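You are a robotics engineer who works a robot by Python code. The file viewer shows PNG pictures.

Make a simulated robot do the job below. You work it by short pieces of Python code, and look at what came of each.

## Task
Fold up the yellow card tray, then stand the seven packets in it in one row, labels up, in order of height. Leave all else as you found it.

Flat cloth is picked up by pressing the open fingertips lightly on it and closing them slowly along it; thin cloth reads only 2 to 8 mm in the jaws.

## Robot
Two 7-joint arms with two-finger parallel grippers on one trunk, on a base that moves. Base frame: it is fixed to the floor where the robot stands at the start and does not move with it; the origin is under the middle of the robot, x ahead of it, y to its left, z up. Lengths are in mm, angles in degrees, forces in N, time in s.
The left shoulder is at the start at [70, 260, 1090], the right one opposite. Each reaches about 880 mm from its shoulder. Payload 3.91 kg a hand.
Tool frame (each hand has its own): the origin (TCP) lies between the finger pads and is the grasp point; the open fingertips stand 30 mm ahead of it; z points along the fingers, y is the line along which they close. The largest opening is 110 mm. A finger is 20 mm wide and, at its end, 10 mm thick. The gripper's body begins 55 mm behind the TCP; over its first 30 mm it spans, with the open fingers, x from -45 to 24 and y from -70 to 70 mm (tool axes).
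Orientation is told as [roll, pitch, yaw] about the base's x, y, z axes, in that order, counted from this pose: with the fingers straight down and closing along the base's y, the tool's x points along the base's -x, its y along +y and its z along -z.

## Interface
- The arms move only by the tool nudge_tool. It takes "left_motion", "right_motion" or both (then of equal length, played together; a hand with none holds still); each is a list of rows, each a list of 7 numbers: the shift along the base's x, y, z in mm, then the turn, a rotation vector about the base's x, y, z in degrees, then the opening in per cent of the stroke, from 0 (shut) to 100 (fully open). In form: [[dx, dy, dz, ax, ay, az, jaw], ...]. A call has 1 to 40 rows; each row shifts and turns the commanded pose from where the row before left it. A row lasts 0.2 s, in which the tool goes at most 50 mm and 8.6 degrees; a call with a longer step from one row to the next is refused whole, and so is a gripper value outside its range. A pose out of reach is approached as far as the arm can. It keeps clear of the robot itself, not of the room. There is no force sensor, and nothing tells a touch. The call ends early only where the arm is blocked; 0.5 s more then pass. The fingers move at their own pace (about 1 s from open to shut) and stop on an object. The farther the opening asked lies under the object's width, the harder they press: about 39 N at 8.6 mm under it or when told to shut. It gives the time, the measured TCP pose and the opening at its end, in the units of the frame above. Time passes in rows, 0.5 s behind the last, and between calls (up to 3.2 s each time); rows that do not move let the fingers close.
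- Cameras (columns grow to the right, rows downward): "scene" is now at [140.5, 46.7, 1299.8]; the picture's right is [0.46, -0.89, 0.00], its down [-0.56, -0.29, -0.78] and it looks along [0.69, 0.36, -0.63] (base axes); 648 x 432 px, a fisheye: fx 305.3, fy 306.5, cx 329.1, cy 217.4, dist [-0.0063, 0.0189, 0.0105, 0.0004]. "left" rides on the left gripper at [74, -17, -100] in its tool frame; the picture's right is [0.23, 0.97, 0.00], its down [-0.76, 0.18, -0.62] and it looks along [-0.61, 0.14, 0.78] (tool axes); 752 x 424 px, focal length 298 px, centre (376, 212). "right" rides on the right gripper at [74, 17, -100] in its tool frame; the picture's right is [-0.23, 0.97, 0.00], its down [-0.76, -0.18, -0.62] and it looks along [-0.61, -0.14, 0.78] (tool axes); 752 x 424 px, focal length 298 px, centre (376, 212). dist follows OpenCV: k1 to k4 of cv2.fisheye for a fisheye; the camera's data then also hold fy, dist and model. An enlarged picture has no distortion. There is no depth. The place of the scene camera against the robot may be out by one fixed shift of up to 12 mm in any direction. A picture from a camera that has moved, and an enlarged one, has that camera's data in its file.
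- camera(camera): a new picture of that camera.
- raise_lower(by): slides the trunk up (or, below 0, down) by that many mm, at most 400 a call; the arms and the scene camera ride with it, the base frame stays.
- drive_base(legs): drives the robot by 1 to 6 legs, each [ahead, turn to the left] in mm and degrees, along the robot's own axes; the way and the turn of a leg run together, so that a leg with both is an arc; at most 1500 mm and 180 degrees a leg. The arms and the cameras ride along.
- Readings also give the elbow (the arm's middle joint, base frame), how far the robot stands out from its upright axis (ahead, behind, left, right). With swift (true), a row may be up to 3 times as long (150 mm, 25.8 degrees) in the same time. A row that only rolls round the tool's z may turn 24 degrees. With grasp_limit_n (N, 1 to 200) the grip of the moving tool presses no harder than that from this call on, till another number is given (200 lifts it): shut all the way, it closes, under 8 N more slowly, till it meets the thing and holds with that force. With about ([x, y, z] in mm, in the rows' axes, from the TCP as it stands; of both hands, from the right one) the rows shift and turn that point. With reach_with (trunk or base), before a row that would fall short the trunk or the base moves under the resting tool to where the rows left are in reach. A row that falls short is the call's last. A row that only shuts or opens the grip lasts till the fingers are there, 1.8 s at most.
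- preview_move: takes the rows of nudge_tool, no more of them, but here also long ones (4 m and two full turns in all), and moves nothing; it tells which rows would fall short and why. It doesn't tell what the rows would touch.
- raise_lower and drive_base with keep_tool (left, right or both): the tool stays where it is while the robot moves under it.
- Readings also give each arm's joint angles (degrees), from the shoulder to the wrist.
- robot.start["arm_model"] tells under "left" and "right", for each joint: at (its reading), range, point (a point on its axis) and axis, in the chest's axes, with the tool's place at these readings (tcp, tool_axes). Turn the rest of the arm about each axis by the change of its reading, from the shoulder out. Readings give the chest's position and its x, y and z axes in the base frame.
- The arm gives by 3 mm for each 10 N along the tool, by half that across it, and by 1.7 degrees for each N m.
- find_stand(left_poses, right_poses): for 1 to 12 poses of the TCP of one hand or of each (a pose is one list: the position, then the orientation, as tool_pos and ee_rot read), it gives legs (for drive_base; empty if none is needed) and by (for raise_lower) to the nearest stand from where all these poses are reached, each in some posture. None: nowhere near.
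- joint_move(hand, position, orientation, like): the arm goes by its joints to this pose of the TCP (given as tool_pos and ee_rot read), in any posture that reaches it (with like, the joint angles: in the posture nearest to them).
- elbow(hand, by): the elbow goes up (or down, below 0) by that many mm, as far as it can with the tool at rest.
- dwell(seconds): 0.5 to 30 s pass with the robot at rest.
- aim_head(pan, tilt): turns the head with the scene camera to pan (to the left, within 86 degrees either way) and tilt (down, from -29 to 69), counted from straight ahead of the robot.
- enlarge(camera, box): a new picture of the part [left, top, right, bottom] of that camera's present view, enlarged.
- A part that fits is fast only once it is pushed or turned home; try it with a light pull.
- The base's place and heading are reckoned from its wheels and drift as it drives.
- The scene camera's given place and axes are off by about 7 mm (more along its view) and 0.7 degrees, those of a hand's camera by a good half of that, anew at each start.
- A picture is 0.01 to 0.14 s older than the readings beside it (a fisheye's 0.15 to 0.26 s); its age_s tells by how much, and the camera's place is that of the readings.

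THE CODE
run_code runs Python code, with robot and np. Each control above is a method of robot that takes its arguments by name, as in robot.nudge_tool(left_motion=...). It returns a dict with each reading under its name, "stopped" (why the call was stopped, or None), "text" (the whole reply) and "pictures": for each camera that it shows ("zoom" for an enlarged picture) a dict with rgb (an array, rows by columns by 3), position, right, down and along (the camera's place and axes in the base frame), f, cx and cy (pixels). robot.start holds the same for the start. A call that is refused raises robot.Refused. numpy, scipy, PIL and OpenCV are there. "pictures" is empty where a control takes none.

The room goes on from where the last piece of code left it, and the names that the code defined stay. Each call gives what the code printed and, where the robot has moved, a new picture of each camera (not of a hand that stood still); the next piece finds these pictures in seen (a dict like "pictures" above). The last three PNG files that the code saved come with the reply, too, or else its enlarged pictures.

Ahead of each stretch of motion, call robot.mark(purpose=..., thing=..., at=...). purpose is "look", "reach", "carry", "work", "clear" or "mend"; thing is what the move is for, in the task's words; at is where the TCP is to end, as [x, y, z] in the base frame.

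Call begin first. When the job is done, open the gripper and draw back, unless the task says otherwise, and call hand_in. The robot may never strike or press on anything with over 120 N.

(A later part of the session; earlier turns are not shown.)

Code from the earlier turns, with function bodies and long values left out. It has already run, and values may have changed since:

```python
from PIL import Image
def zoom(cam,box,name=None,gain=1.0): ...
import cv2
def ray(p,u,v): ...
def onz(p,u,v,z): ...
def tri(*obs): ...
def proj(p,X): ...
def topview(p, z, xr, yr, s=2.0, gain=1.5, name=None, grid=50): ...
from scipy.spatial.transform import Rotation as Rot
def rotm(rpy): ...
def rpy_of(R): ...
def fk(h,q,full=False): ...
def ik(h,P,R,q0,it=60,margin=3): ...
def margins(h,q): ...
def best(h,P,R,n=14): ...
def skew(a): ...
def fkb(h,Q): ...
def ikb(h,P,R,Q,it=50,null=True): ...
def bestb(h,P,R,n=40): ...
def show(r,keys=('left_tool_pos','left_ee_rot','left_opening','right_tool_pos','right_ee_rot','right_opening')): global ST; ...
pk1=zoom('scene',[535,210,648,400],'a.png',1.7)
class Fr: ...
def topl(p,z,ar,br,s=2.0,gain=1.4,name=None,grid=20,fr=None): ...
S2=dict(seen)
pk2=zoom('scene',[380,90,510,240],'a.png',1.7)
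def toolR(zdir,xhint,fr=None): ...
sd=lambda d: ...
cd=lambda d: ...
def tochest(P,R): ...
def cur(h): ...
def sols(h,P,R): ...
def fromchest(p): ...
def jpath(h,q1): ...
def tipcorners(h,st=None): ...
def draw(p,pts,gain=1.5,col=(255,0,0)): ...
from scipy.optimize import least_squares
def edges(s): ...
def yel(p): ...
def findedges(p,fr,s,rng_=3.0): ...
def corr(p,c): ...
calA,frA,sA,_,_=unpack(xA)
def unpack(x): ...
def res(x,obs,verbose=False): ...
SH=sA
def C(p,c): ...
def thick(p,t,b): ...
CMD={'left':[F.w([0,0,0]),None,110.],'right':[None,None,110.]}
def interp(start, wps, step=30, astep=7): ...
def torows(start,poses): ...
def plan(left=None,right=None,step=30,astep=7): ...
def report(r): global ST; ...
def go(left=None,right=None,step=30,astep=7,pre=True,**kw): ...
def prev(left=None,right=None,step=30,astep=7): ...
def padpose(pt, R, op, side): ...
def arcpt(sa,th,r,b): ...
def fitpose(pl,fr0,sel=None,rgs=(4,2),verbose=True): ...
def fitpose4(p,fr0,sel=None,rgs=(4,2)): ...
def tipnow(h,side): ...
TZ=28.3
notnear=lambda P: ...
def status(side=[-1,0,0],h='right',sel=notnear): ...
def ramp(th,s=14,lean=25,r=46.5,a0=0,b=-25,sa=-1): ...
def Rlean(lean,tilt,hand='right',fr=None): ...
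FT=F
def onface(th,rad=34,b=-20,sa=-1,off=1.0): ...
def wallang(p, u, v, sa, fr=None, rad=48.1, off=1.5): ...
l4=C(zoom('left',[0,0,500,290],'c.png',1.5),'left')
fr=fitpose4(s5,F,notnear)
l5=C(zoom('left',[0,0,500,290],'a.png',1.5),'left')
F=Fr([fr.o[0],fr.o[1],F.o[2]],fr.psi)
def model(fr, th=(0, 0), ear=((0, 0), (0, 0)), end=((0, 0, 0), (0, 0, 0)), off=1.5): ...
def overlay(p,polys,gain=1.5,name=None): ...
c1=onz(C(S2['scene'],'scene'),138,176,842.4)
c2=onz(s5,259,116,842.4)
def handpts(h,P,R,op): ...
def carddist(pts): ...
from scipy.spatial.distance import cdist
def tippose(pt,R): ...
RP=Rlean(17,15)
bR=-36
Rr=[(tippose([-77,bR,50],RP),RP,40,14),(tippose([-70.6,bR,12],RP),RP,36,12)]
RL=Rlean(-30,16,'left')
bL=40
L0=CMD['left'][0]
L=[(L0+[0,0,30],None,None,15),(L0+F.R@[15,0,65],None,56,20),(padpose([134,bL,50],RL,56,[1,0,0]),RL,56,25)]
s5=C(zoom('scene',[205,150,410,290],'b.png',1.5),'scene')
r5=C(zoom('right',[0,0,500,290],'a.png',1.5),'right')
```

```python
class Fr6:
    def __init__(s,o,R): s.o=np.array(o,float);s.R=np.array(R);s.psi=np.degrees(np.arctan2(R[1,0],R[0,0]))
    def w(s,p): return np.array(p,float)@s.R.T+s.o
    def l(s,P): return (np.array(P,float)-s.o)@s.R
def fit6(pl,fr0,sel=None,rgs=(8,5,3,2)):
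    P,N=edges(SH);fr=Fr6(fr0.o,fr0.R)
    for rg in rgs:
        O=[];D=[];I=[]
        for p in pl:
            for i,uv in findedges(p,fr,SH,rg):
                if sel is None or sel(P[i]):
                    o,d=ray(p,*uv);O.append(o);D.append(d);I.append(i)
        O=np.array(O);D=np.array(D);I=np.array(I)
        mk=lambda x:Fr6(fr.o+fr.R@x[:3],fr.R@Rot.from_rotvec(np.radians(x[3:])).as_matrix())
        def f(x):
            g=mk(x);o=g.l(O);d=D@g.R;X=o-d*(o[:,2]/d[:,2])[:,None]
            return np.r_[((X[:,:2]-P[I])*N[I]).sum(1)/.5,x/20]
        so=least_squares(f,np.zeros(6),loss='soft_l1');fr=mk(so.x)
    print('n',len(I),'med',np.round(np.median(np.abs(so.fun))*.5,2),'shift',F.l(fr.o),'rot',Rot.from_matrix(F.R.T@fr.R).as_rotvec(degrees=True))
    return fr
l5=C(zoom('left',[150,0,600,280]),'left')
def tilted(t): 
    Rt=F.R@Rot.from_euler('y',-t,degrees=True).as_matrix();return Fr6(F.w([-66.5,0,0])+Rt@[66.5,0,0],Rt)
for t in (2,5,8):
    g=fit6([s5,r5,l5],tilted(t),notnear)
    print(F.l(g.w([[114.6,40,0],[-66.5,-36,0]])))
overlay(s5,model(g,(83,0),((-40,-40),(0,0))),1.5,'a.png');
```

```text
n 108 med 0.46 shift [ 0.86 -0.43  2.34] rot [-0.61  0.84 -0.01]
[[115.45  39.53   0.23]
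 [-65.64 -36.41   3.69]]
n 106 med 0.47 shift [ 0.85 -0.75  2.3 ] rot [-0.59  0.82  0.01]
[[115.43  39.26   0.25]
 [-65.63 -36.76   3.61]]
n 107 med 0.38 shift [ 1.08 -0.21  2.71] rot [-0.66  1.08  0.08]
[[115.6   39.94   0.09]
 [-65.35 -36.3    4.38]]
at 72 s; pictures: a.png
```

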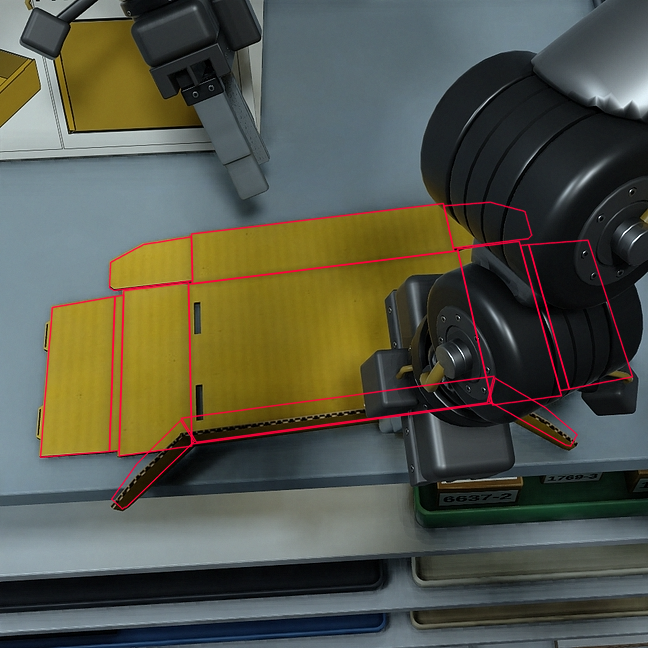

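```python
def about(pose,pt,rv,shift=(0,0,0)):
    Q=Rot.from_rotvec(F.R@np.radians(rv)).as_matrix();c=F.w(pt)
    return (c+Q@(pose[0]-c)+F.R@np.array(shift,float),Q@pose[1],pose[2])
RP0=tuple(CMD['right'])
w=about(RP0,[-66.5,0,0],[0,-9,0],[0,0,11])
print(sols('right',w[0],w[1]))
robot.mark(purpose='work',thing='yellow card tray',at=w[0].tolist())
r=go(right=[(*w,6)],astep=3)
s5=C(zoom('scene',[205,150,410,290]),'scene');r5=C(zoom('right',[0,0,500,290]),'right');l5=C(zoom('left',[150,0,600,280]),'left')
def tilted(t,z=12): 
    Rt=F.R@Rot.from_euler('y',-t,degrees=True).as_matrix();return Fr6(F.w([-66.5,0,z])+Rt@[66.5,0,0],Rt)
for t in (-2,2,6):
    g=fit6([s5,r5,l5],tilted(t),notnear)
    print(F.l(g.w([[114.6,40,0],[-66.5,-36,0]])))
overlay(s5,model(g,(70,0),((-40,-40),(0,0))),1.5,'a.png');
```

```text
[(11, [98, -4, -125, 133, -60, -47, 123]), (8, [40, 16, -91, 134, 59, -107, -57]), (8, [10, 5, -49, 133, 12, -107, -58])]
stopped: None t 73.8
left at [123.   46.8  87. ] err [-0.4 -1.  -0.5] rot err [-0.1  0.1 -0. ] open 55.9 q [98, 3, -131, 58, -53, 61, 72]
right at [-82.9 -42.1  46.3] err [ 1.5  1.2 -0.4] rot err [ 0.2 -0.1 -0.1] open 2.0 q [94, -3, -121, 134, -66, -47, 124]
n 110 med 0.38 shift [ 2.03 -1.47 14.94] rot [-0.02 -3.29 -0.65]
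[[116.89  37.22  21.52]
 [-64.77 -36.7   11.12]]
n 112 med 0.38 shift [ 2.12 -1.34 14.94] rot [-0.1  -3.49 -0.65]
[[116.96  37.36  21.85]
 [-64.67 -36.58  10.94]]
n 115 med 0.39 shift [ 2.09 -1.36 15.  ] rot [-0.06 -3.46 -0.65]
[[116.93  37.35  21.9 ]
 [-64.69 -36.6   11.01]]
at 74 s; pictures: scene, right, a.png
```

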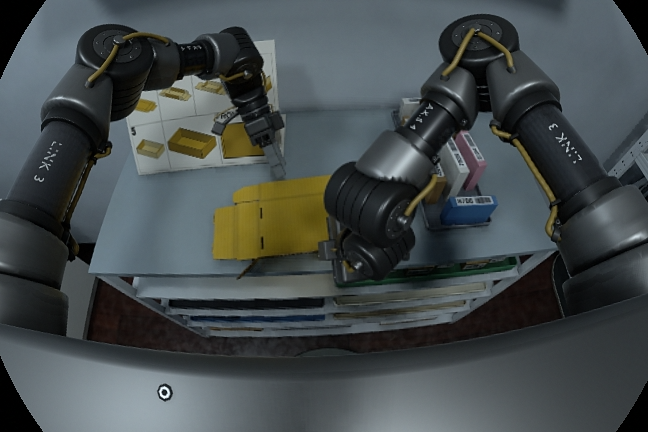

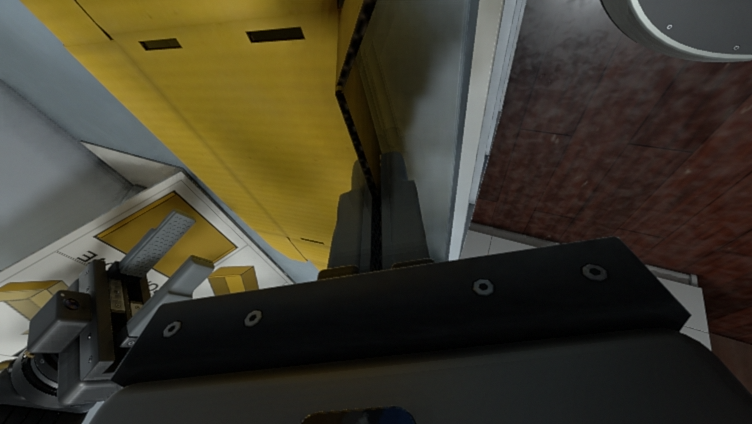

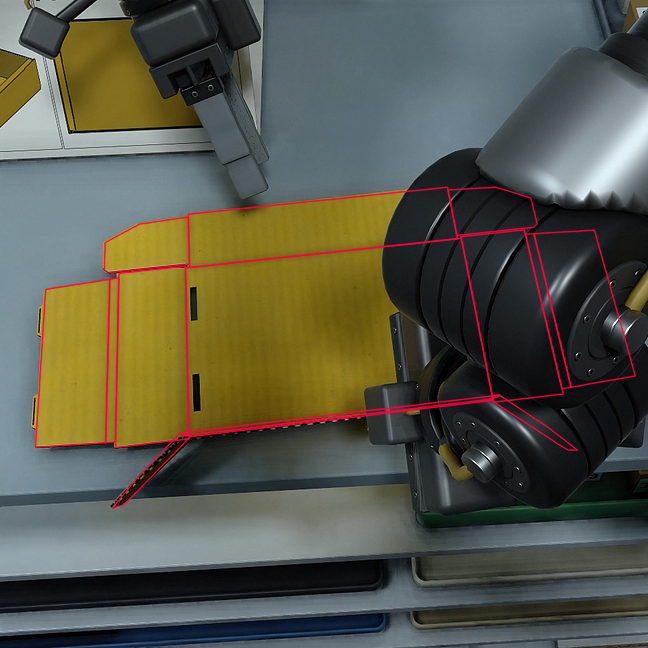

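```python
F2=Fr(F.w([2.6,-1.4,0]),F.psi-0.65);F1=F;F=F2
RL=Rlean(-30,16,'left');bL=40
L=[(padpose([124,bL,14],RL,56,[1,0,0]),RL,56,16),(padpose([116,bL,6.3],RL,56,[1,0,0]),RL,56,8),(padpose([106.5,bL,6.3],RL,56,[1,0,0]),RL,56,5)]
robot.mark(purpose='reach',thing='far long wall of the yellow card tray',at=L[-1][0].tolist())
r=go(left=L)
print(tipnow('left',[1,0,0]))
zoom('left',[380,120,520,230],'b.png',1.8)
RV=Rlean(0,15)
Rr=[(tippose([-66.5,-35,12.5],RV),RV,0,4)]
robot.mark(purpose='work',thing='yellow card tray',at=Rr[-1][0].tolist())
r=go(right=Rr,astep=5)
s5=C(zoom('scene',[205,150,410,290]),'scene');r5=C(zoom('right',[0,0,500,290]),'right');l5=C(zoom('left',[150,0,600,280]),'left')
g=fit6([s5,r5,l5],tilted(6,0),notnear);print(F.l(g.w([[114.6,40,0],[-66.5,-36,0]])))
overlay(s5,model(g,(85,0),((-40,-40),(0,0))),1.5,'a.png');zoom('left',[380,120,520,230],'c.png',1.8);
```

```text
stopped: None t 75.6
left at [94.8 47.5 44.3] err [-1.1 -0.3  0.5] rot err [-0.1  0.2  0. ] open 56.3 q [93, 6, -128, 62, -52, 53, 73]
right at [-85.3 -41.3  46.3] err [ 1.3  1.6 -0.4] rot err [ 0.1 -0.1 -0.1] open 2.0 q [94, -3, -121, 134, -66, -47, 124]
[105.44  39.58   6.68]
stopped: None t 77.2
left at [96.5 47.6 44.3] err [ 0.6 -0.2  0.5] rot err [-0.1 -0.   0.1] open 56.2 q [93, 6, -128, 62, -52, 53, 73]
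right at [-67.  -42.   40.9] err [-0.5  0.4  1.1] rot err [0.4 0.3 0.5] open 2.0 q [92, 11, -113, 117, -54, -10, 98]
n 84 med 0.26 shift [-1.51  1.72  7.86] rot [-0.22 -5.98  0.79]
[[111.91  43.33  19.6 ]
 [-67.15 -35.21   1.1 ]]
at 77 s; pictures: scene, right, left, b.png, a.png, c.png
```

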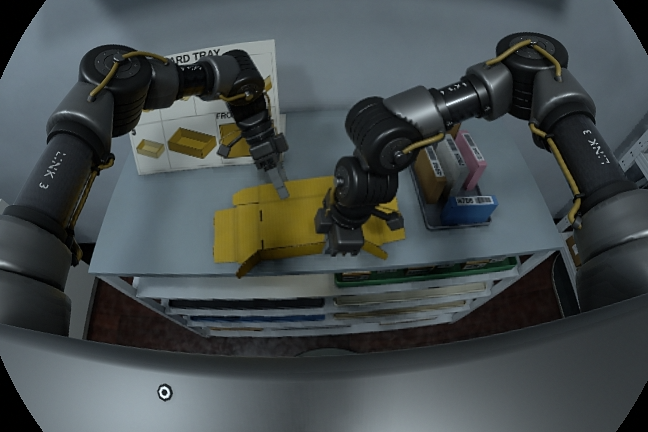

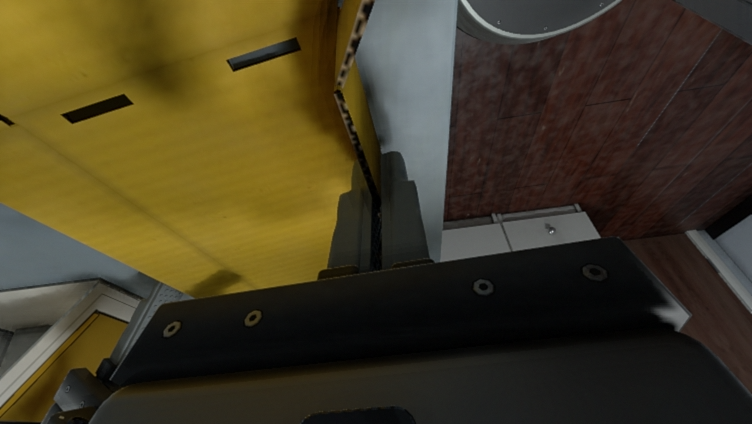

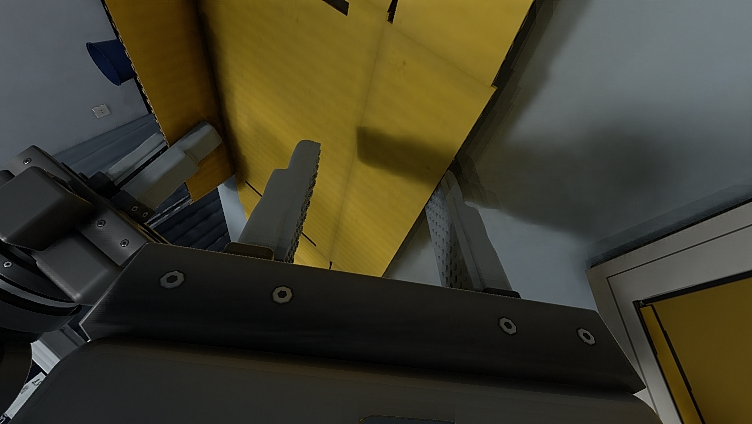

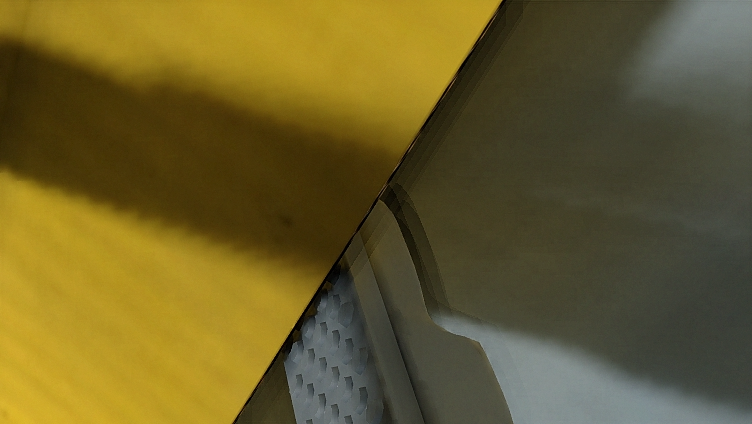

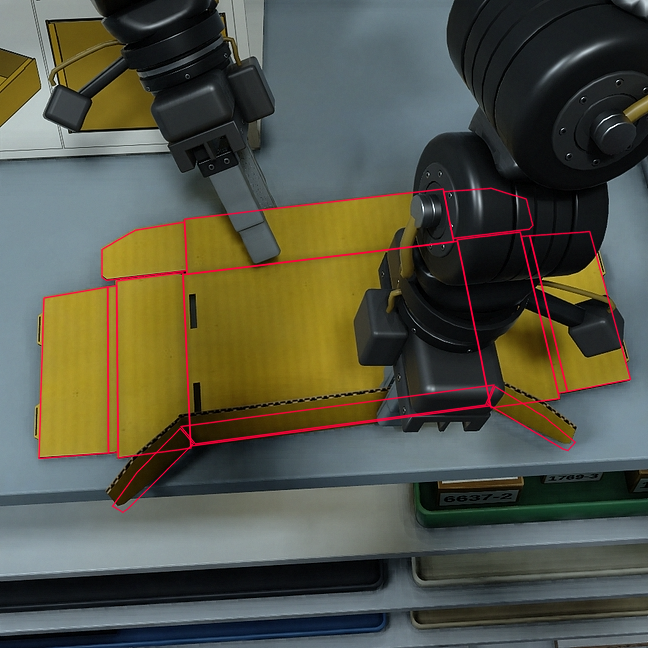

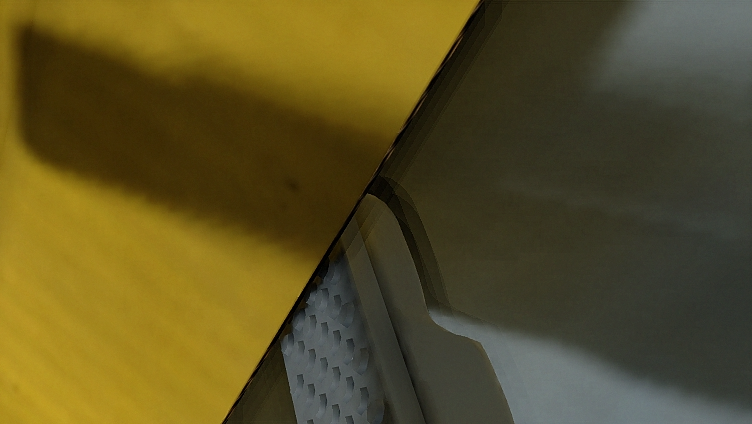

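```python
Rr=[(padpose([-68.8,-35,12.5],RV,op,[-1,0,0]),RV,op,20) for op in (16,28,41,54,66)]+[(padpose([-68.8,-35,12.5],RV,66,[-1,0,0]),RV,66,20),(padpose([-68.8,-35,-6],RV,66,[-1,0,0]),RV,66,4)]
Lq=padpose([106.5,bL,6.3],RL,56,[1,0,0])
L=[(Lq,RL,56)]*6+[(padpose([103.5,bL,6.3],RL,56,[1,0,0]),RL,56,0.8)]
robot.mark(purpose='work',thing='floor of the yellow card tray',at=Rr[-1][0].tolist())
r=go(L,Rr)
s5=C(zoom('scene',[205,150,410,290]),'scene');r5=C(zoom('right',[0,0,500,290]),'right');l5=C(zoom('left',[150,0,600,280]),'left')
floorends=lambda P:abs(P[0])<66
g=fit6([s5,r5,l5],F,floorends)
print(wallang(C(seen['left'],'left'),470,130,1,g))
overlay(s5,model(g,(85,22),((-40,-40),(0,0))),1.5,'a.png');zoom('left',[380,120,520,230],'c.png',1.8);
```

```text
stopped: None t 79.7
left at [93.1 47.5 43.6] err [ 0.3 -0.3 -0.2] rot err [0.2 0.  0.3] open 56.8 q [93, 6, -127, 63, -52, 52, 74]
right at [-35.3 -40.5  27.9] err [0.5 1.9 6.6] rot err [ 0.3 -0.7 -0.3] open 66.5 q [91, 11, -113, 111, -53, -8, 92]
n 67 med 0.29 shift [-2.09  0.66  1.79] rot [1.05 0.16 2.01]
(np.float64(5.059876040810444), np.float64(0.0))
at 80 s; pictures: scene, right, left, a.png, c.png
```

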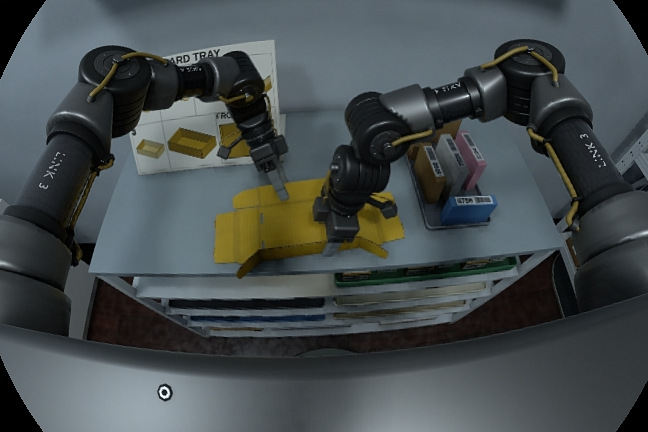

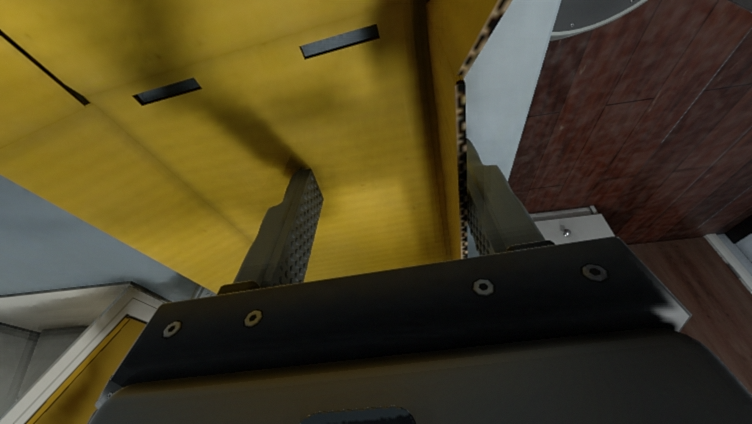

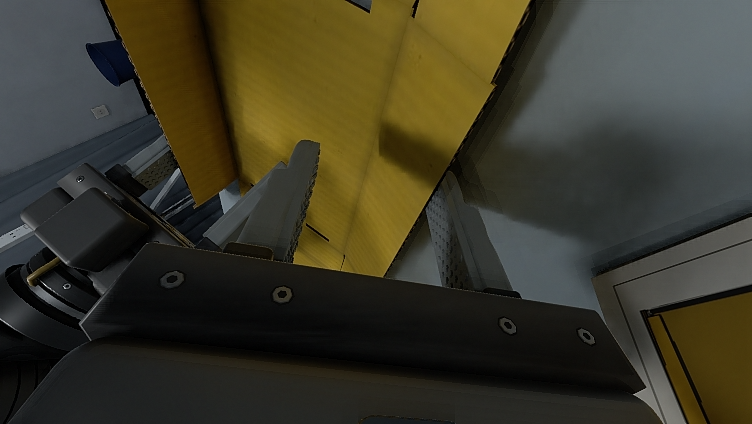

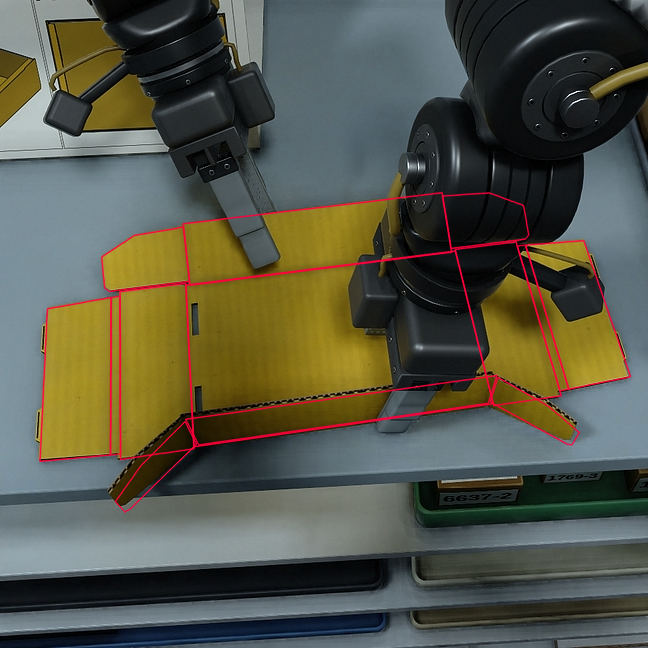

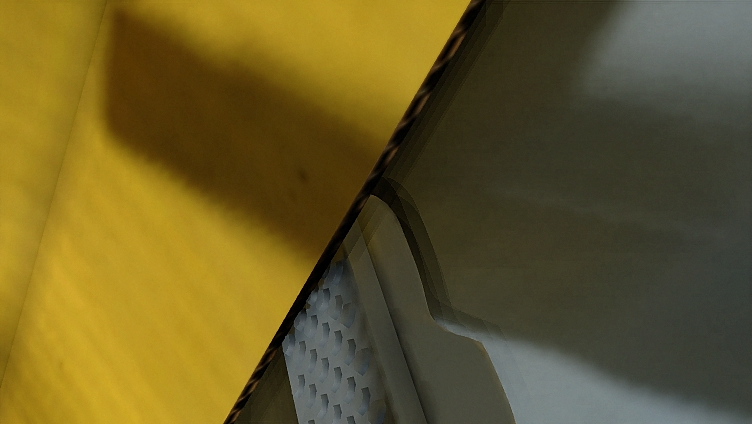

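```python
F=Fr([g.o[0],g.o[1],F.o[2]],g.psi)
print('tip',tipnow('left',[1,0,0]))
def LL(lean,tilt=16): return Rlean(-lean,tilt,'left')
seq=[(ramp(27,s=11,lean=30,r=46,b=39,sa=1),30),(ramp(36,s=11.5,lean=30,r=46,b=39,sa=1),30),(ramp(46,s=12,lean=30,r=46,b=39,sa=1),30),(ramp(57,s=12.5,lean=30,r=46.5,b=39,sa=1),30)]
seq+=[(onface(t,35,39,1),l) for t,l in ((70,29),(83,27),(96,25),(109,23),(121,21),(132,20),(141,20),(148,20),(153,20))]
L=[(padpose(p,LL(l),56,[1,0,0]),LL(l),56,10) for p,l in seq]
Rr=[(CMD['right'][0]+[0,0,-3],None,None,2)]
print([round(cdist(handpts('left',*w[:3]),handpts('right',*cur('right'),66)).min()) for w in L])
prev(L,Rr)
robot.mark(purpose='work',thing='far long wall of the yellow card tray',at=L[-1][0].tolist())
r=go(L,Rr)
print('tip',tipnow('left',[1,0,0]))
s5=C(zoom('scene',[205,150,410,290]),'scene');r5=C(zoom('right',[0,0,500,290],'b.png',1.5),'right')
g=fit6([s5,r5],F,floorends,(4,2))
overlay(s5,model(g,(88,143),((-40,-40),(-10,-10))),1.5,'a.png');
```

```text
tip [107.54  35.51   5.84]
[71, 69, 67, 66, 62, 56, 52, 50, 51, 53, 50, 49, 48]
13 rows
every row is in reach
stopped: None t 82.7
left at [23.3 45.  57.1] err [ 4.5 -1.8  6.7] rot err [-0.  -1.8  0.4] open 56.7 q [96, 18, -117, 97, -49, 21, 91]
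right at [-35.6 -40.2  27.9] err [-0.4  1.6  9.6] rot err [ 0.1 -1.4  0.1] open 66.5 q [91, 10, -114, 111, -52, -9, 92]
tip [41.75 37.31 22.44]
n 47 med 0.27 shift [-0.1   1.09 -0.21] rot [0.95 0.11 0.56]
at 84 s; pictures: scene, left, b.png, a.png
```

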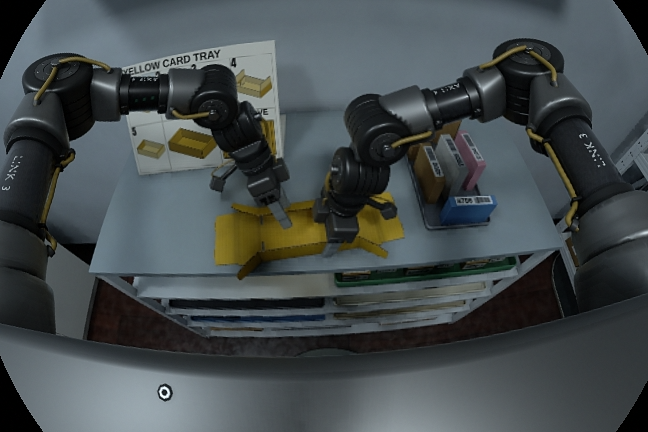

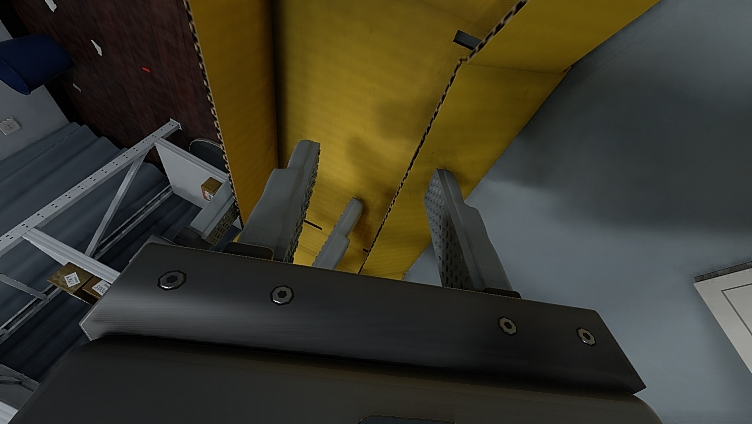

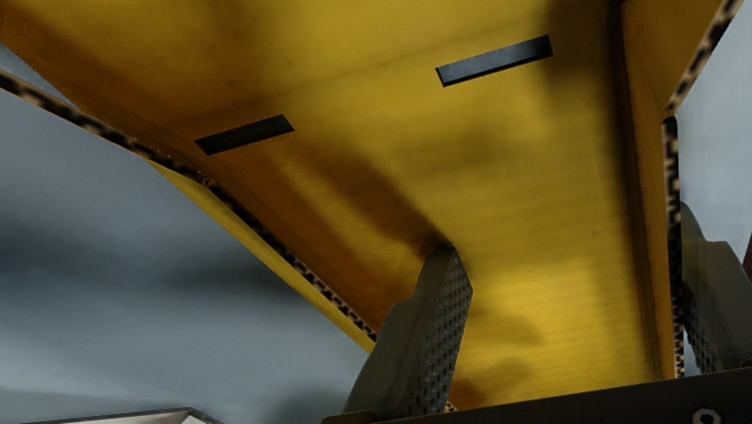

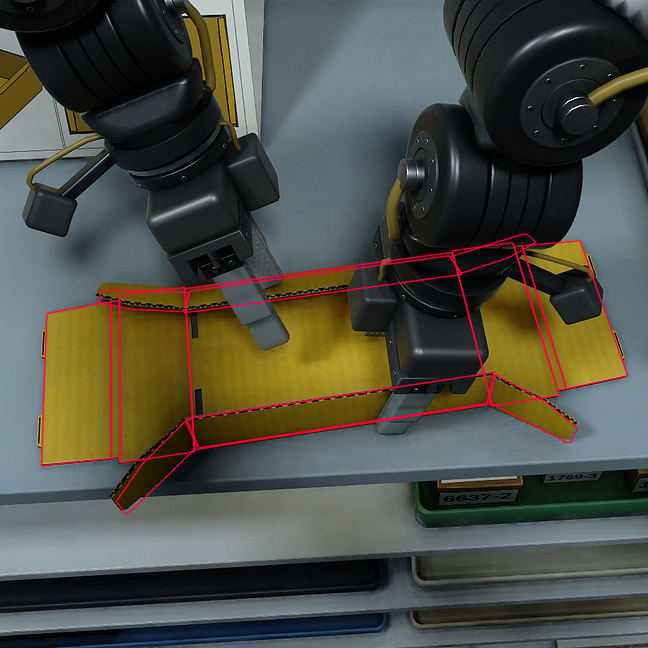

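```python
g4=Fr([g.o[0],g.o[1],F.o[2]],g.psi)
print(wallang(s5,310,296,1,g4),wallang(C(seen['left'],'left'),424,135,1,g4),wallang(r5,300,262,1,g4))
print(proj(s5,model(g,(88,143))[4]))
```

```text
(np.float64(0.0007213082875008325), np.float64(144.0)) (np.float64(0.11095166837476711), np.float64(138.5)) (np.float64(0.33444901970596774), np.float64(142.75))
[[448.34 255.37]
 [461.42 273.95]
 [184.35 312.29]
 [189.   290.64]]
at 84 s; pictures: none, as the robot has not moved
```

```python
F=g4
LV=LL(0)
L=[(padpose(onface(t,rr,39,1),LL(l),56,[1,0,0]),LL(l),56,12) for t,rr,l in ((138,35,19),(120,35,16),(100,35,13))]
L+=[(padpose([80,42,28],LL(9),48,[1,0,0]),LL(9),48,12),(tippose([66.5,46,14],LL(3)),LL(3),40,12),(tippose([66.5,47,4.5],LV),LV,36,8),(None,None,0),(tippose([66.5,47,-3],LV),LV,0,4)]
robot.mark(purpose='work',thing='far long wall of the yellow card tray',at=L[-1][0].tolist())
r=go(L)
s5=C(zoom('scene',[205,150,410,290]),'scene');r5=C(zoom('right',[0,0,500,290]),'right')
g=fit6([s5,r5],F,floorends,(4,2))
overlay(s5,model(g,(88,90),((-40,-40),(0,0))),1.5,'a.png');
```

```text
stopped: None t 87.7
left at [66.7 53.9 32.6] err [ 0.2 -0.9  8.4] rot err [-0.1 -0.5 -0.3] open 2.3 q [96, 19, -120, 101, -45, 1, 87]
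right at [-36.  -40.9  27.8] err [-0.5  1.7  9.5] rot err [ 0.1 -1.6  0. ] open 66.4 q [91, 10, -114, 111, -52, -9, 92]
n 52 med 0.34 shift [-0.35  0.11  0.27] rot [1.04 0.04 0.13]
at 88 s; pictures: scene, left, a.png
```

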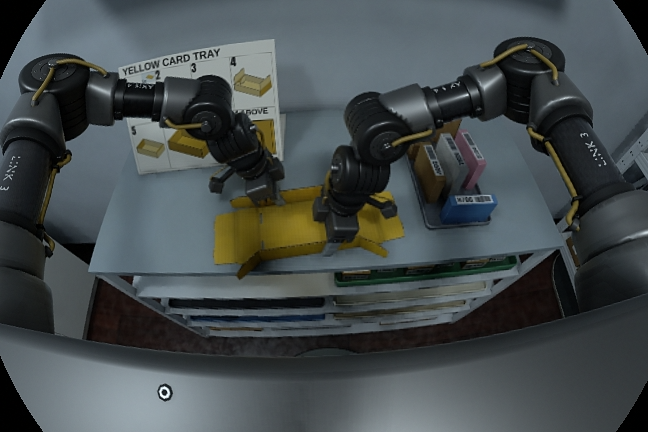

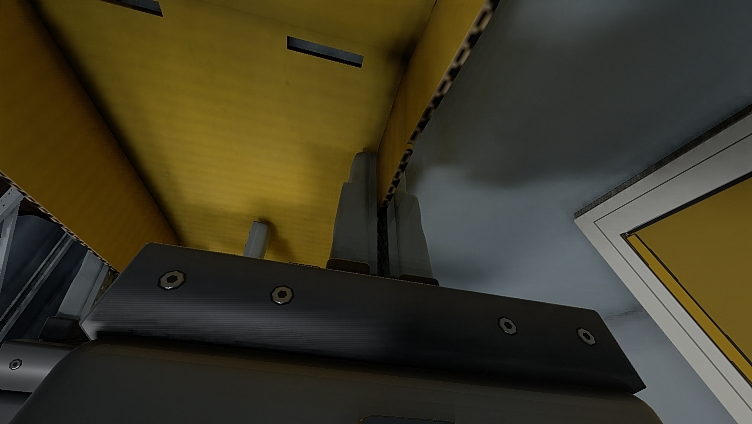

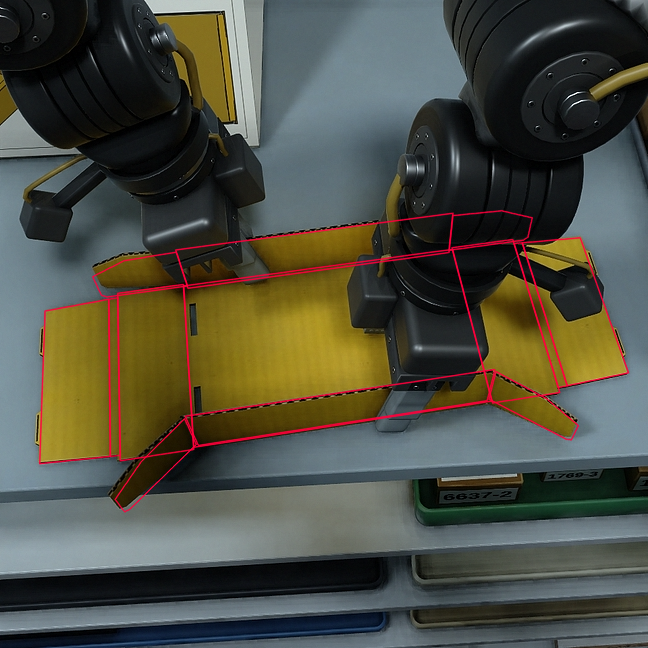

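```python
pk2c=C(pk2,'scene');pk1c=C(pk1,'scene')
print('rim',F.l(onz(pk2c,195,605,F.o[2]+10)),F.l(onz(pk2c,74,165,F.o[2]+10)),F.l(onz(pk2c,480,590,F.o[2]+10)))
# rough heights from the two scene views
for nm,a,b_ in (('blue',(293,486),(377,183)),('4998',(283,425),(369,152)),('7839',(384,387),(438,156)),('pink',(467,354),(490,164)),('5945',(384,141),(430,59)),('6892',(186,292),(311,83))):
    X,e=tri((pk2c,*a),(pk1c,*b_));print(nm,F.l(X),e)
print('robot',F.l(ST['chest position']),'card',F.l(c2),F.l(c1),'edge',F.l(FT.w([[-146.3+.033*y,y,0] for y in (-200,0,200)])),F.psi)
```

```text
rim [ -57.79 -250.19   10.  ] [ 328.78 -291.96   10.  ] [ -77.38 -417.96   10.  ]
blue [ -37.49 -290.02   89.64] [1.0, 1.0]
4998 [   3.63 -300.74   89.44] [0.3, 0.3]
7839 [   1.91 -347.56  114.73] [0.5, 0.5]
pink [  28.43 -418.79   96.93] [0.6, 0.6]
5945 [ 183.29 -429.11  121.77] [0.9, 0.9]
6892 [ 136.06 -298.78   62.48] [0.2, 0.2]
robot [-454.94   27.59  379.14] card [199.2   34.85  -2.96] [252.76 461.92  -2.96] edge [[-120.23 -188.7     0.  ]
 [ -98.34   10.21    0.  ]
 [ -76.45  209.12    0.  ]] -8.45656740942423
at 88 s; pictures: none, as the robot has not moved
```

```python
F=Fr([g.o[0],g.o[1],F.o[2]],g.psi)
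RE=toolR([0,0,-1],[1,0,0])
def earpt(e,sa,sb,r=38,z=6,hb=16):
    d=np.array([-sa*sd(e),sb*cd(e)]);m=np.array([sa*cd(e),sb*sd(e)])
    h=1.5+8*abs(m[0])+(hb-2)*abs(m[1])+2
    c=np.array([sa*66.5,sb*100])+r*d+h*m
    return [c[0],c[1],z]
def mid(Ra,Rb,t): return Rot.from_rotvec(t*Rot.from_matrix(Rb@Ra.T).as_rotvec()).as_matrix()@Ra
P0=CMD['right'][0];Rc=CMD['right'][1]
p0=earpt(-60,-1,-1)
A=[(P0+F.R@[-3,0,20],None,None,12),(P0+F.R@[-10,-8,64],None,None,22),(tippose([-80,-80,62],mid(Rc,RE,.5)),mid(Rc,RE,.5),0,25),(tippose([p0[0]-2,p0[1],56],RE),RE,0,25),(tippose(p0,RE),RE,0,18)]
B=[(tippose(earpt(e,-1,-1),RE),RE,0,18) for e in (-42,-24,-6,12,30,48,66,84,102,120,136,150,160,166)]
print([round(cdist(handpts('right',*(w[0],RE,0)),handpts('left',*cur('left'),2)).min()) for w in B])
prev(None,A+B,astep=8.5)
robot.mark(purpose='reach',thing='near right ear of the yellow card tray',at=A[-1][0].tolist())
r=go(right=A,astep=8.5)
s5=C(zoom('scene',[205,150,410,290]),'scene')
overlay(s5,model(F,(85,90),((-40,-40),(0,0))),1.5,'a.png');
```

```text
[118, 122, 122, 121, 119, 115, 106, 92, 80, 69, 58, 49, 44, 42]
34 rows
every row is in reach
stopped: None t 92.9
left at [67.4 53.6 32.4] err [ 0.5 -1.   8.2] rot err [-0.5 -0.4 -0.3] open 2.3 q [96, 19, -120, 101, -45, 1, 87]
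right at [-108.6 -101.2   32.7] err [ 0.6  0.8 -1.6] rot err [-0.1  0.1 -0.2] open 0.0 q [98, 5, -121, 126, -60, -10, 19]
at 93 s; pictures: scene, right, a.png
```

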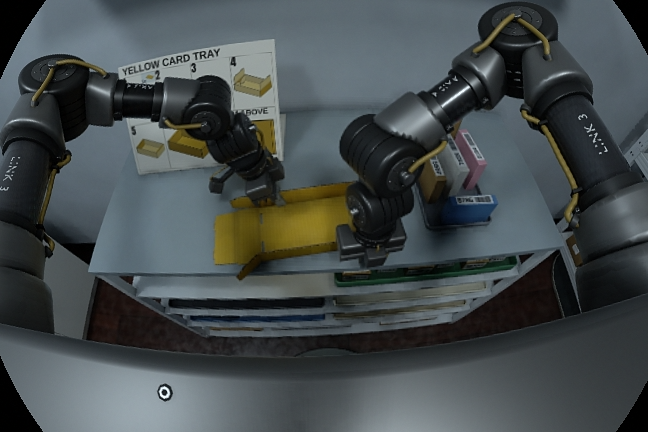

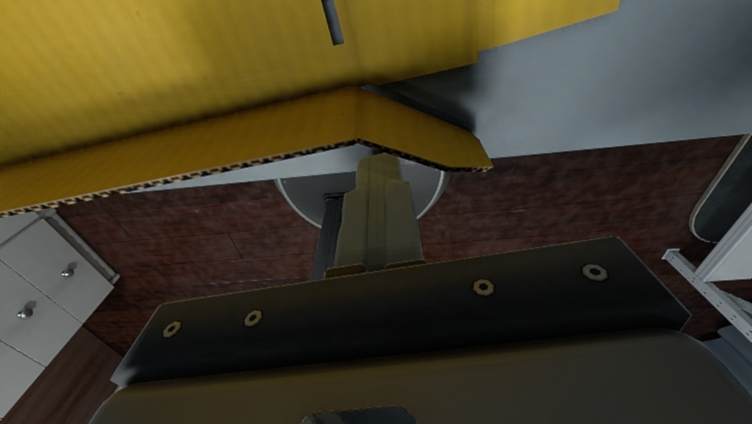

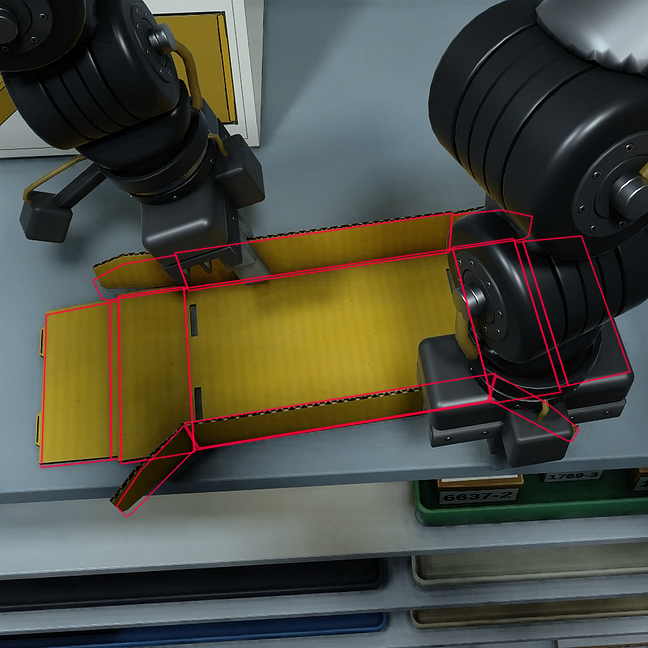

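```python
robot.mark(purpose='work',thing='near right ear of the yellow card tray',at=B[-1][0].tolist())
r=go(right=B)
r5=C(zoom('right',[100,0,650,310]),'right');l5=C(zoom('left',[0,80,400,320],'b.png',1.6),'left')
overlay(r5,model(F,(85,90),((160,-40),(0,0))),1.5,'a.png');
Bk=[(tippose(earpt(e,-1,-1,z=z),RE),RE,0,18) for e,z in ((145,6),(122,6),(100,8),(80,14))]+[(tippose([-20,-135,38],RE),RE,0,25),(tippose([20,-140,58],RE),RE,0,25),(tippose([72,-138,58],RE),RE,0,30)]
p0=earpt(-26,1,-1)
Bk+=[(tippose([p0[0],p0[1],50],RE),RE,0,25),(tippose(p0,RE),RE,0,18)]
robot.mark(purpose='reach',thing='far right ear of the yellow card tray',at=Bk[-1][0].tolist())
r=go(right=Bk)
s5=C(zoom('scene',[205,150,410,290]),'scene')
overlay(s5,model(F,(85,90),((80,-40),(0,0))),1.5,'c.png');
```

```text
stopped: None t 96.0
left at [67.6 53.5 32.3] err [ 0.6 -1.1  8.1] rot err [-0.3 -0.4 -0.2] open 2.3 q [96, 19, -120, 101, -45, 1, 88]
right at [-42.  -66.5  32.3] err [ 1.1  0.2 -2. ] rot err [-0.1  0.1 -0.2] open 0.0 q [99, 1, -120, 110, -59, -1, 9]
stopped: None t 99.8
left at [67.6 53.4 32.2] err [ 0.6 -1.2  8. ] rot err [-0.3 -0.4 -0.2] open 2.3 q [96, 19, -120, 101, -45, 1, 88]
right at [  98.9 -126.4   32. ] err [ 0.6  0.4 -2.3] rot err [ 0.   0.1 -0.2] open 0.0 q [99, 3, -126, 80, -56, 14, -19]
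at 100 s; pictures: scene, right, b.png, a.png, c.png
```

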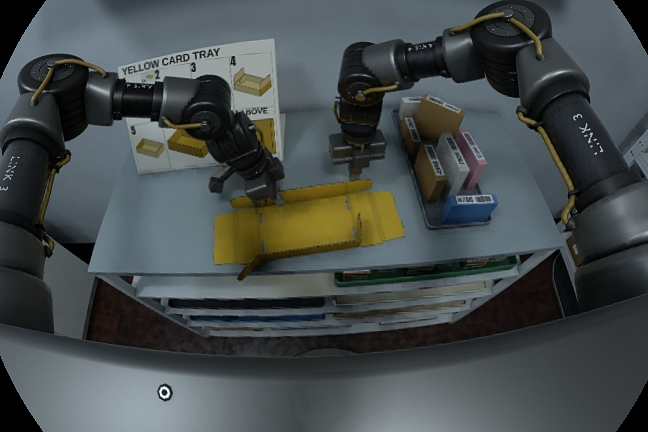

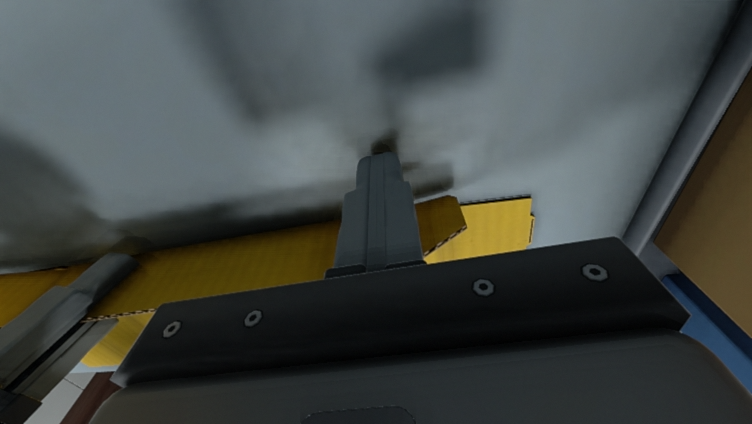

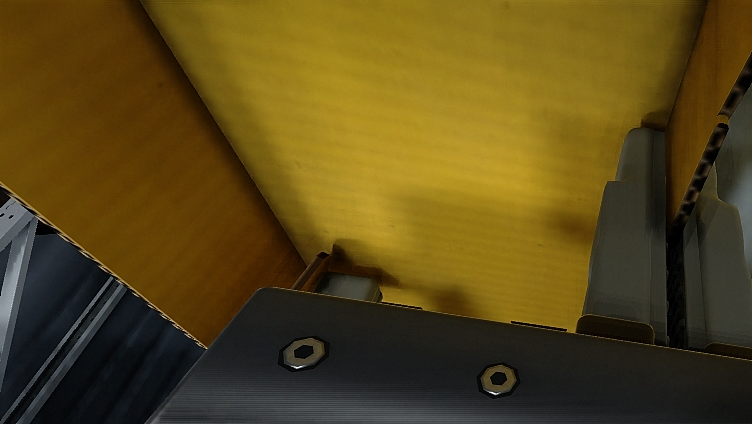

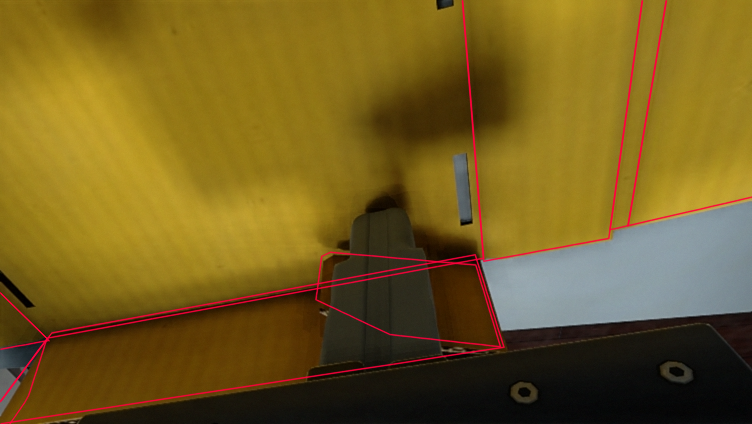

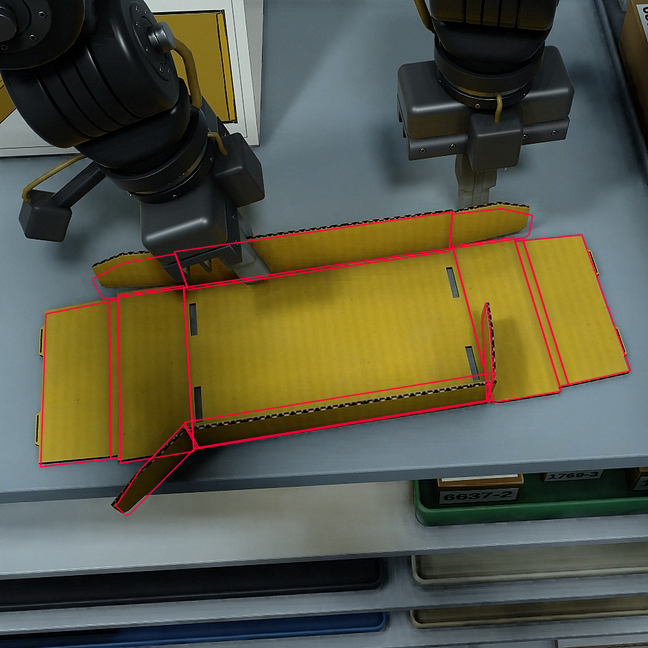

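```python
B=[(tippose(earpt(e,1,-1,z=7.5),RE),RE,0,18) for e in (-8,10,29,48,66,84,102,120,136,150,160,167)]
print([round(cdist(handpts('right',*(w[0],RE,0)),handpts('left',*cur('left'),2)).min()) for w in B])
Bk=[(tippose(earpt(e,1,-1,z=z),RE),RE,0,18) for e,z in ((167,7.5),(145,7.5),(122,7.5),(100,9),(80,15))]+[(tippose([22,-142,40],RE),RE,0,25),(tippose([15,-155,70],RE),RE,56,25)]
prev(None,B+Bk)
robot.mark(purpose='work',thing='far right ear of the yellow card tray',at=B[-1][0].tolist())
r=go(right=B+Bk)
s5=C(zoom('scene',[205,150,410,290]),'scene');r5=C(zoom('right',[0,0,752,424]),'right')
overlay(s5,model(F,(83,90),((80,-40),(82,-10))),1.5,'c.png');overlay(r5,model(F,(83,90),((80,-40),(82,-10))),1.5,'b.png');
```

```text
[92, 96, 97, 96, 89, 79, 67, 55, 44, 35, 28, 25]
23 rows
every row is in reach
stopped: None t 105.0
left at [67.5 53.4 32.1] err [ 0.5 -1.2  7.9] rot err [-0.4 -0.4 -0.3] open 2.3 q [96, 19, -120, 101, -45, 1, 87]
right at [  15.  -155.2   98. ] err [ 0.  -0.2 -0.3] rot err [ 0.2 -0.  -0.1] open 55.8 q [107, 14, -121, 108, -60, 8, -6]
at 105 s; pictures: scene, right, c.png, b.png
```

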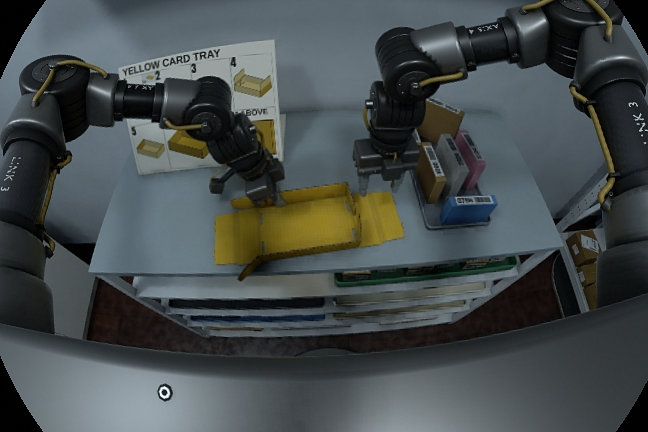

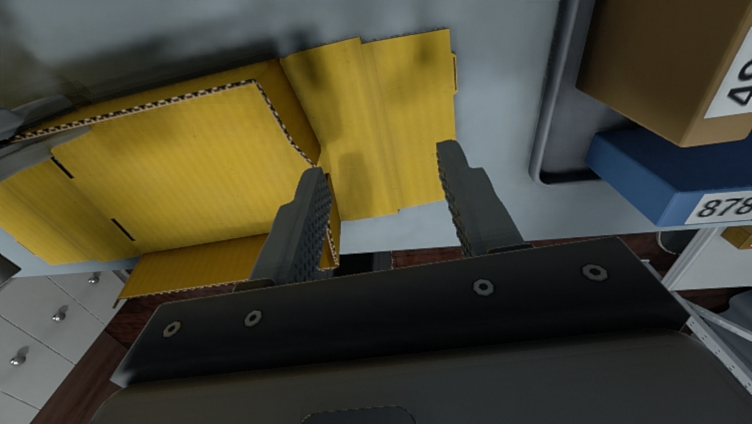

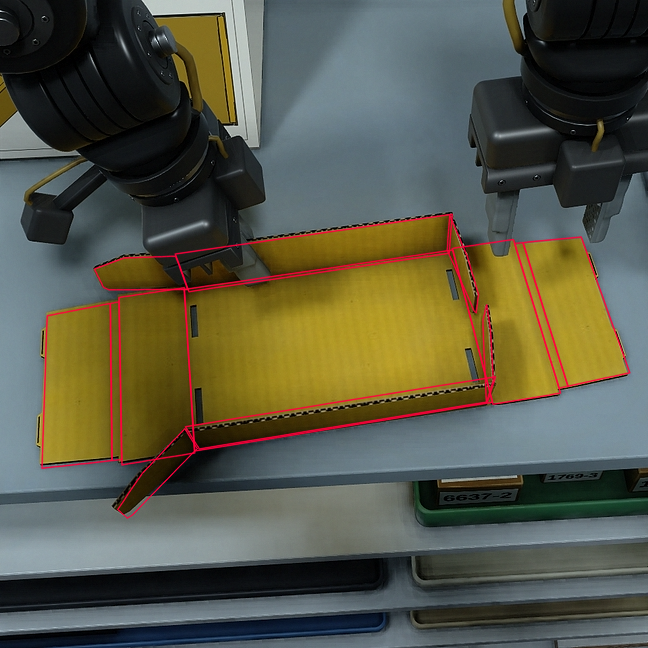

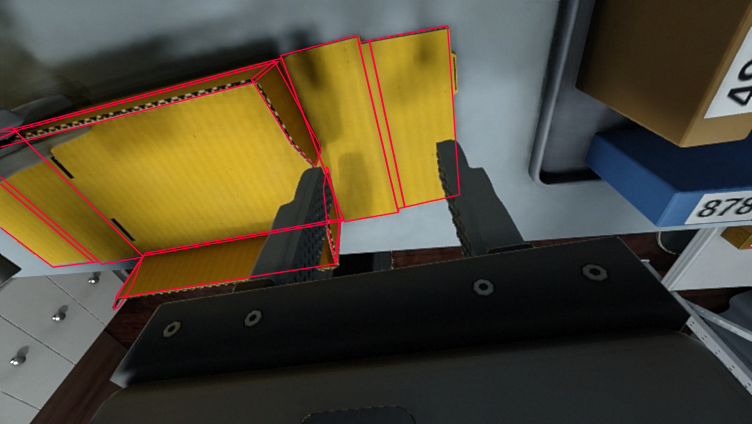

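```python
g=fit6([s5,r5],F,floorends,(4,2));F=Fr([g.o[0],g.o[1],F.o[2]],g.psi)
T=Fr([frA.o[0],frA.o[1],F.o[2]],-14.75)
print('now in T',T.l(F.o),'card',T.l(c2),'4998',T.l(onz(pk2c,240,430,F.o[2]+89)),T.l(onz(pk2c,186,281,F.o[2]+89)))
PL,RLm=cur('left');relP=F.l(PL);relR=F.R.T@CMD['left'][1]
Fn=Fr(T.w([-32,80,0]),-14.75)
def rolled(fr,ang,pivot_b,dz=0):
    Q=Rot.from_euler('x',ang,degrees=True).as_matrix();c=np.array([0,pivot_b,-3.])
    return Fr6(fr.w(c-Q@c+[0,0,dz]),fr.R@Q)
def Lfor(fr): return (fr.w(relP),fr.R@relR,0)
G1=rolled(Fn,-5.5,103,0.5)
L=[(*Lfor(Fr(F.w([0,0,1]),F.psi)),5),(*Lfor(rolled(Fr((F.o+Fn.o)/2,(F.psi+Fn.psi)/2),-2,103,1.5)),14),(*Lfor(G1),12)]
print('edge',Fn.l(G1.w([10,-204,-3])))
def Rend(lean,sb=-1,fr=None): return toolR([0,-sb*sd(lean),-cd(lean)],[1,0,0],fr)
def endpose(pe,lean,op,sb=-1,a=10,fr=None,inner=True):
    # pe: (y outward from the end crease, z from the card's mid plane) of the inner (or outer) pad's tip edge
    fr=fr or F;R=Rend(lean,sb,fr);w=np.array([cd(lean),-sd(lean)])*op/2
    c=np.array(pe,float)+(w if inner else -w)
    return (fr.w([a,sb*(103+c[0]),c[1]-1.5])-TZ*R[:,2],R,op)
w=endpose([124,14],25,0,fr=Fn)
Rr=[(CMD['right'][0],None,0,30),(CMD['right'][0],None,0,30),(CMD['right'][0],None,0,30),(CMD['right'][0],None,0,30),(w[0]+[0,0,50],w[1],0,12),(w[0],w[1],0,14)]
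hp=T.l(handpts('right',*w));print('hand min b below z100',hp[hp[:,2]<105][:,1].min(),'below 130',hp[hp[:,2]<135][:,1].min())
print(sols('right',w[0],w[1]),sols('left',*L[-1][:2]),carddist(handpts('left',*L[-1][:3])))
prev(L,Rr)
```

```text
n 95 med 0.19 shift [ 0.43  0.55 -0.12] rot [-0.07  0.23 -0.61]
now in T [-44.5   -3.91   0.  ] card [149.68  51.9   -2.96] 4998 [  -9.16 -278.57   89.  ] [ 106.39 -275.56   89.  ]
edge [  10.   -202.59   26.92]
hand min b below z100 -258.32419414778667 below 130 -272.27059678522977
[(35, [88, 34, -110, 109, -47, 0, -18])] [(31, [93, 33, -116, 99, -46, 8, 67])] 79.70833515663445
12 rows
every row is in reach
at 105 s; pictures: scene
```

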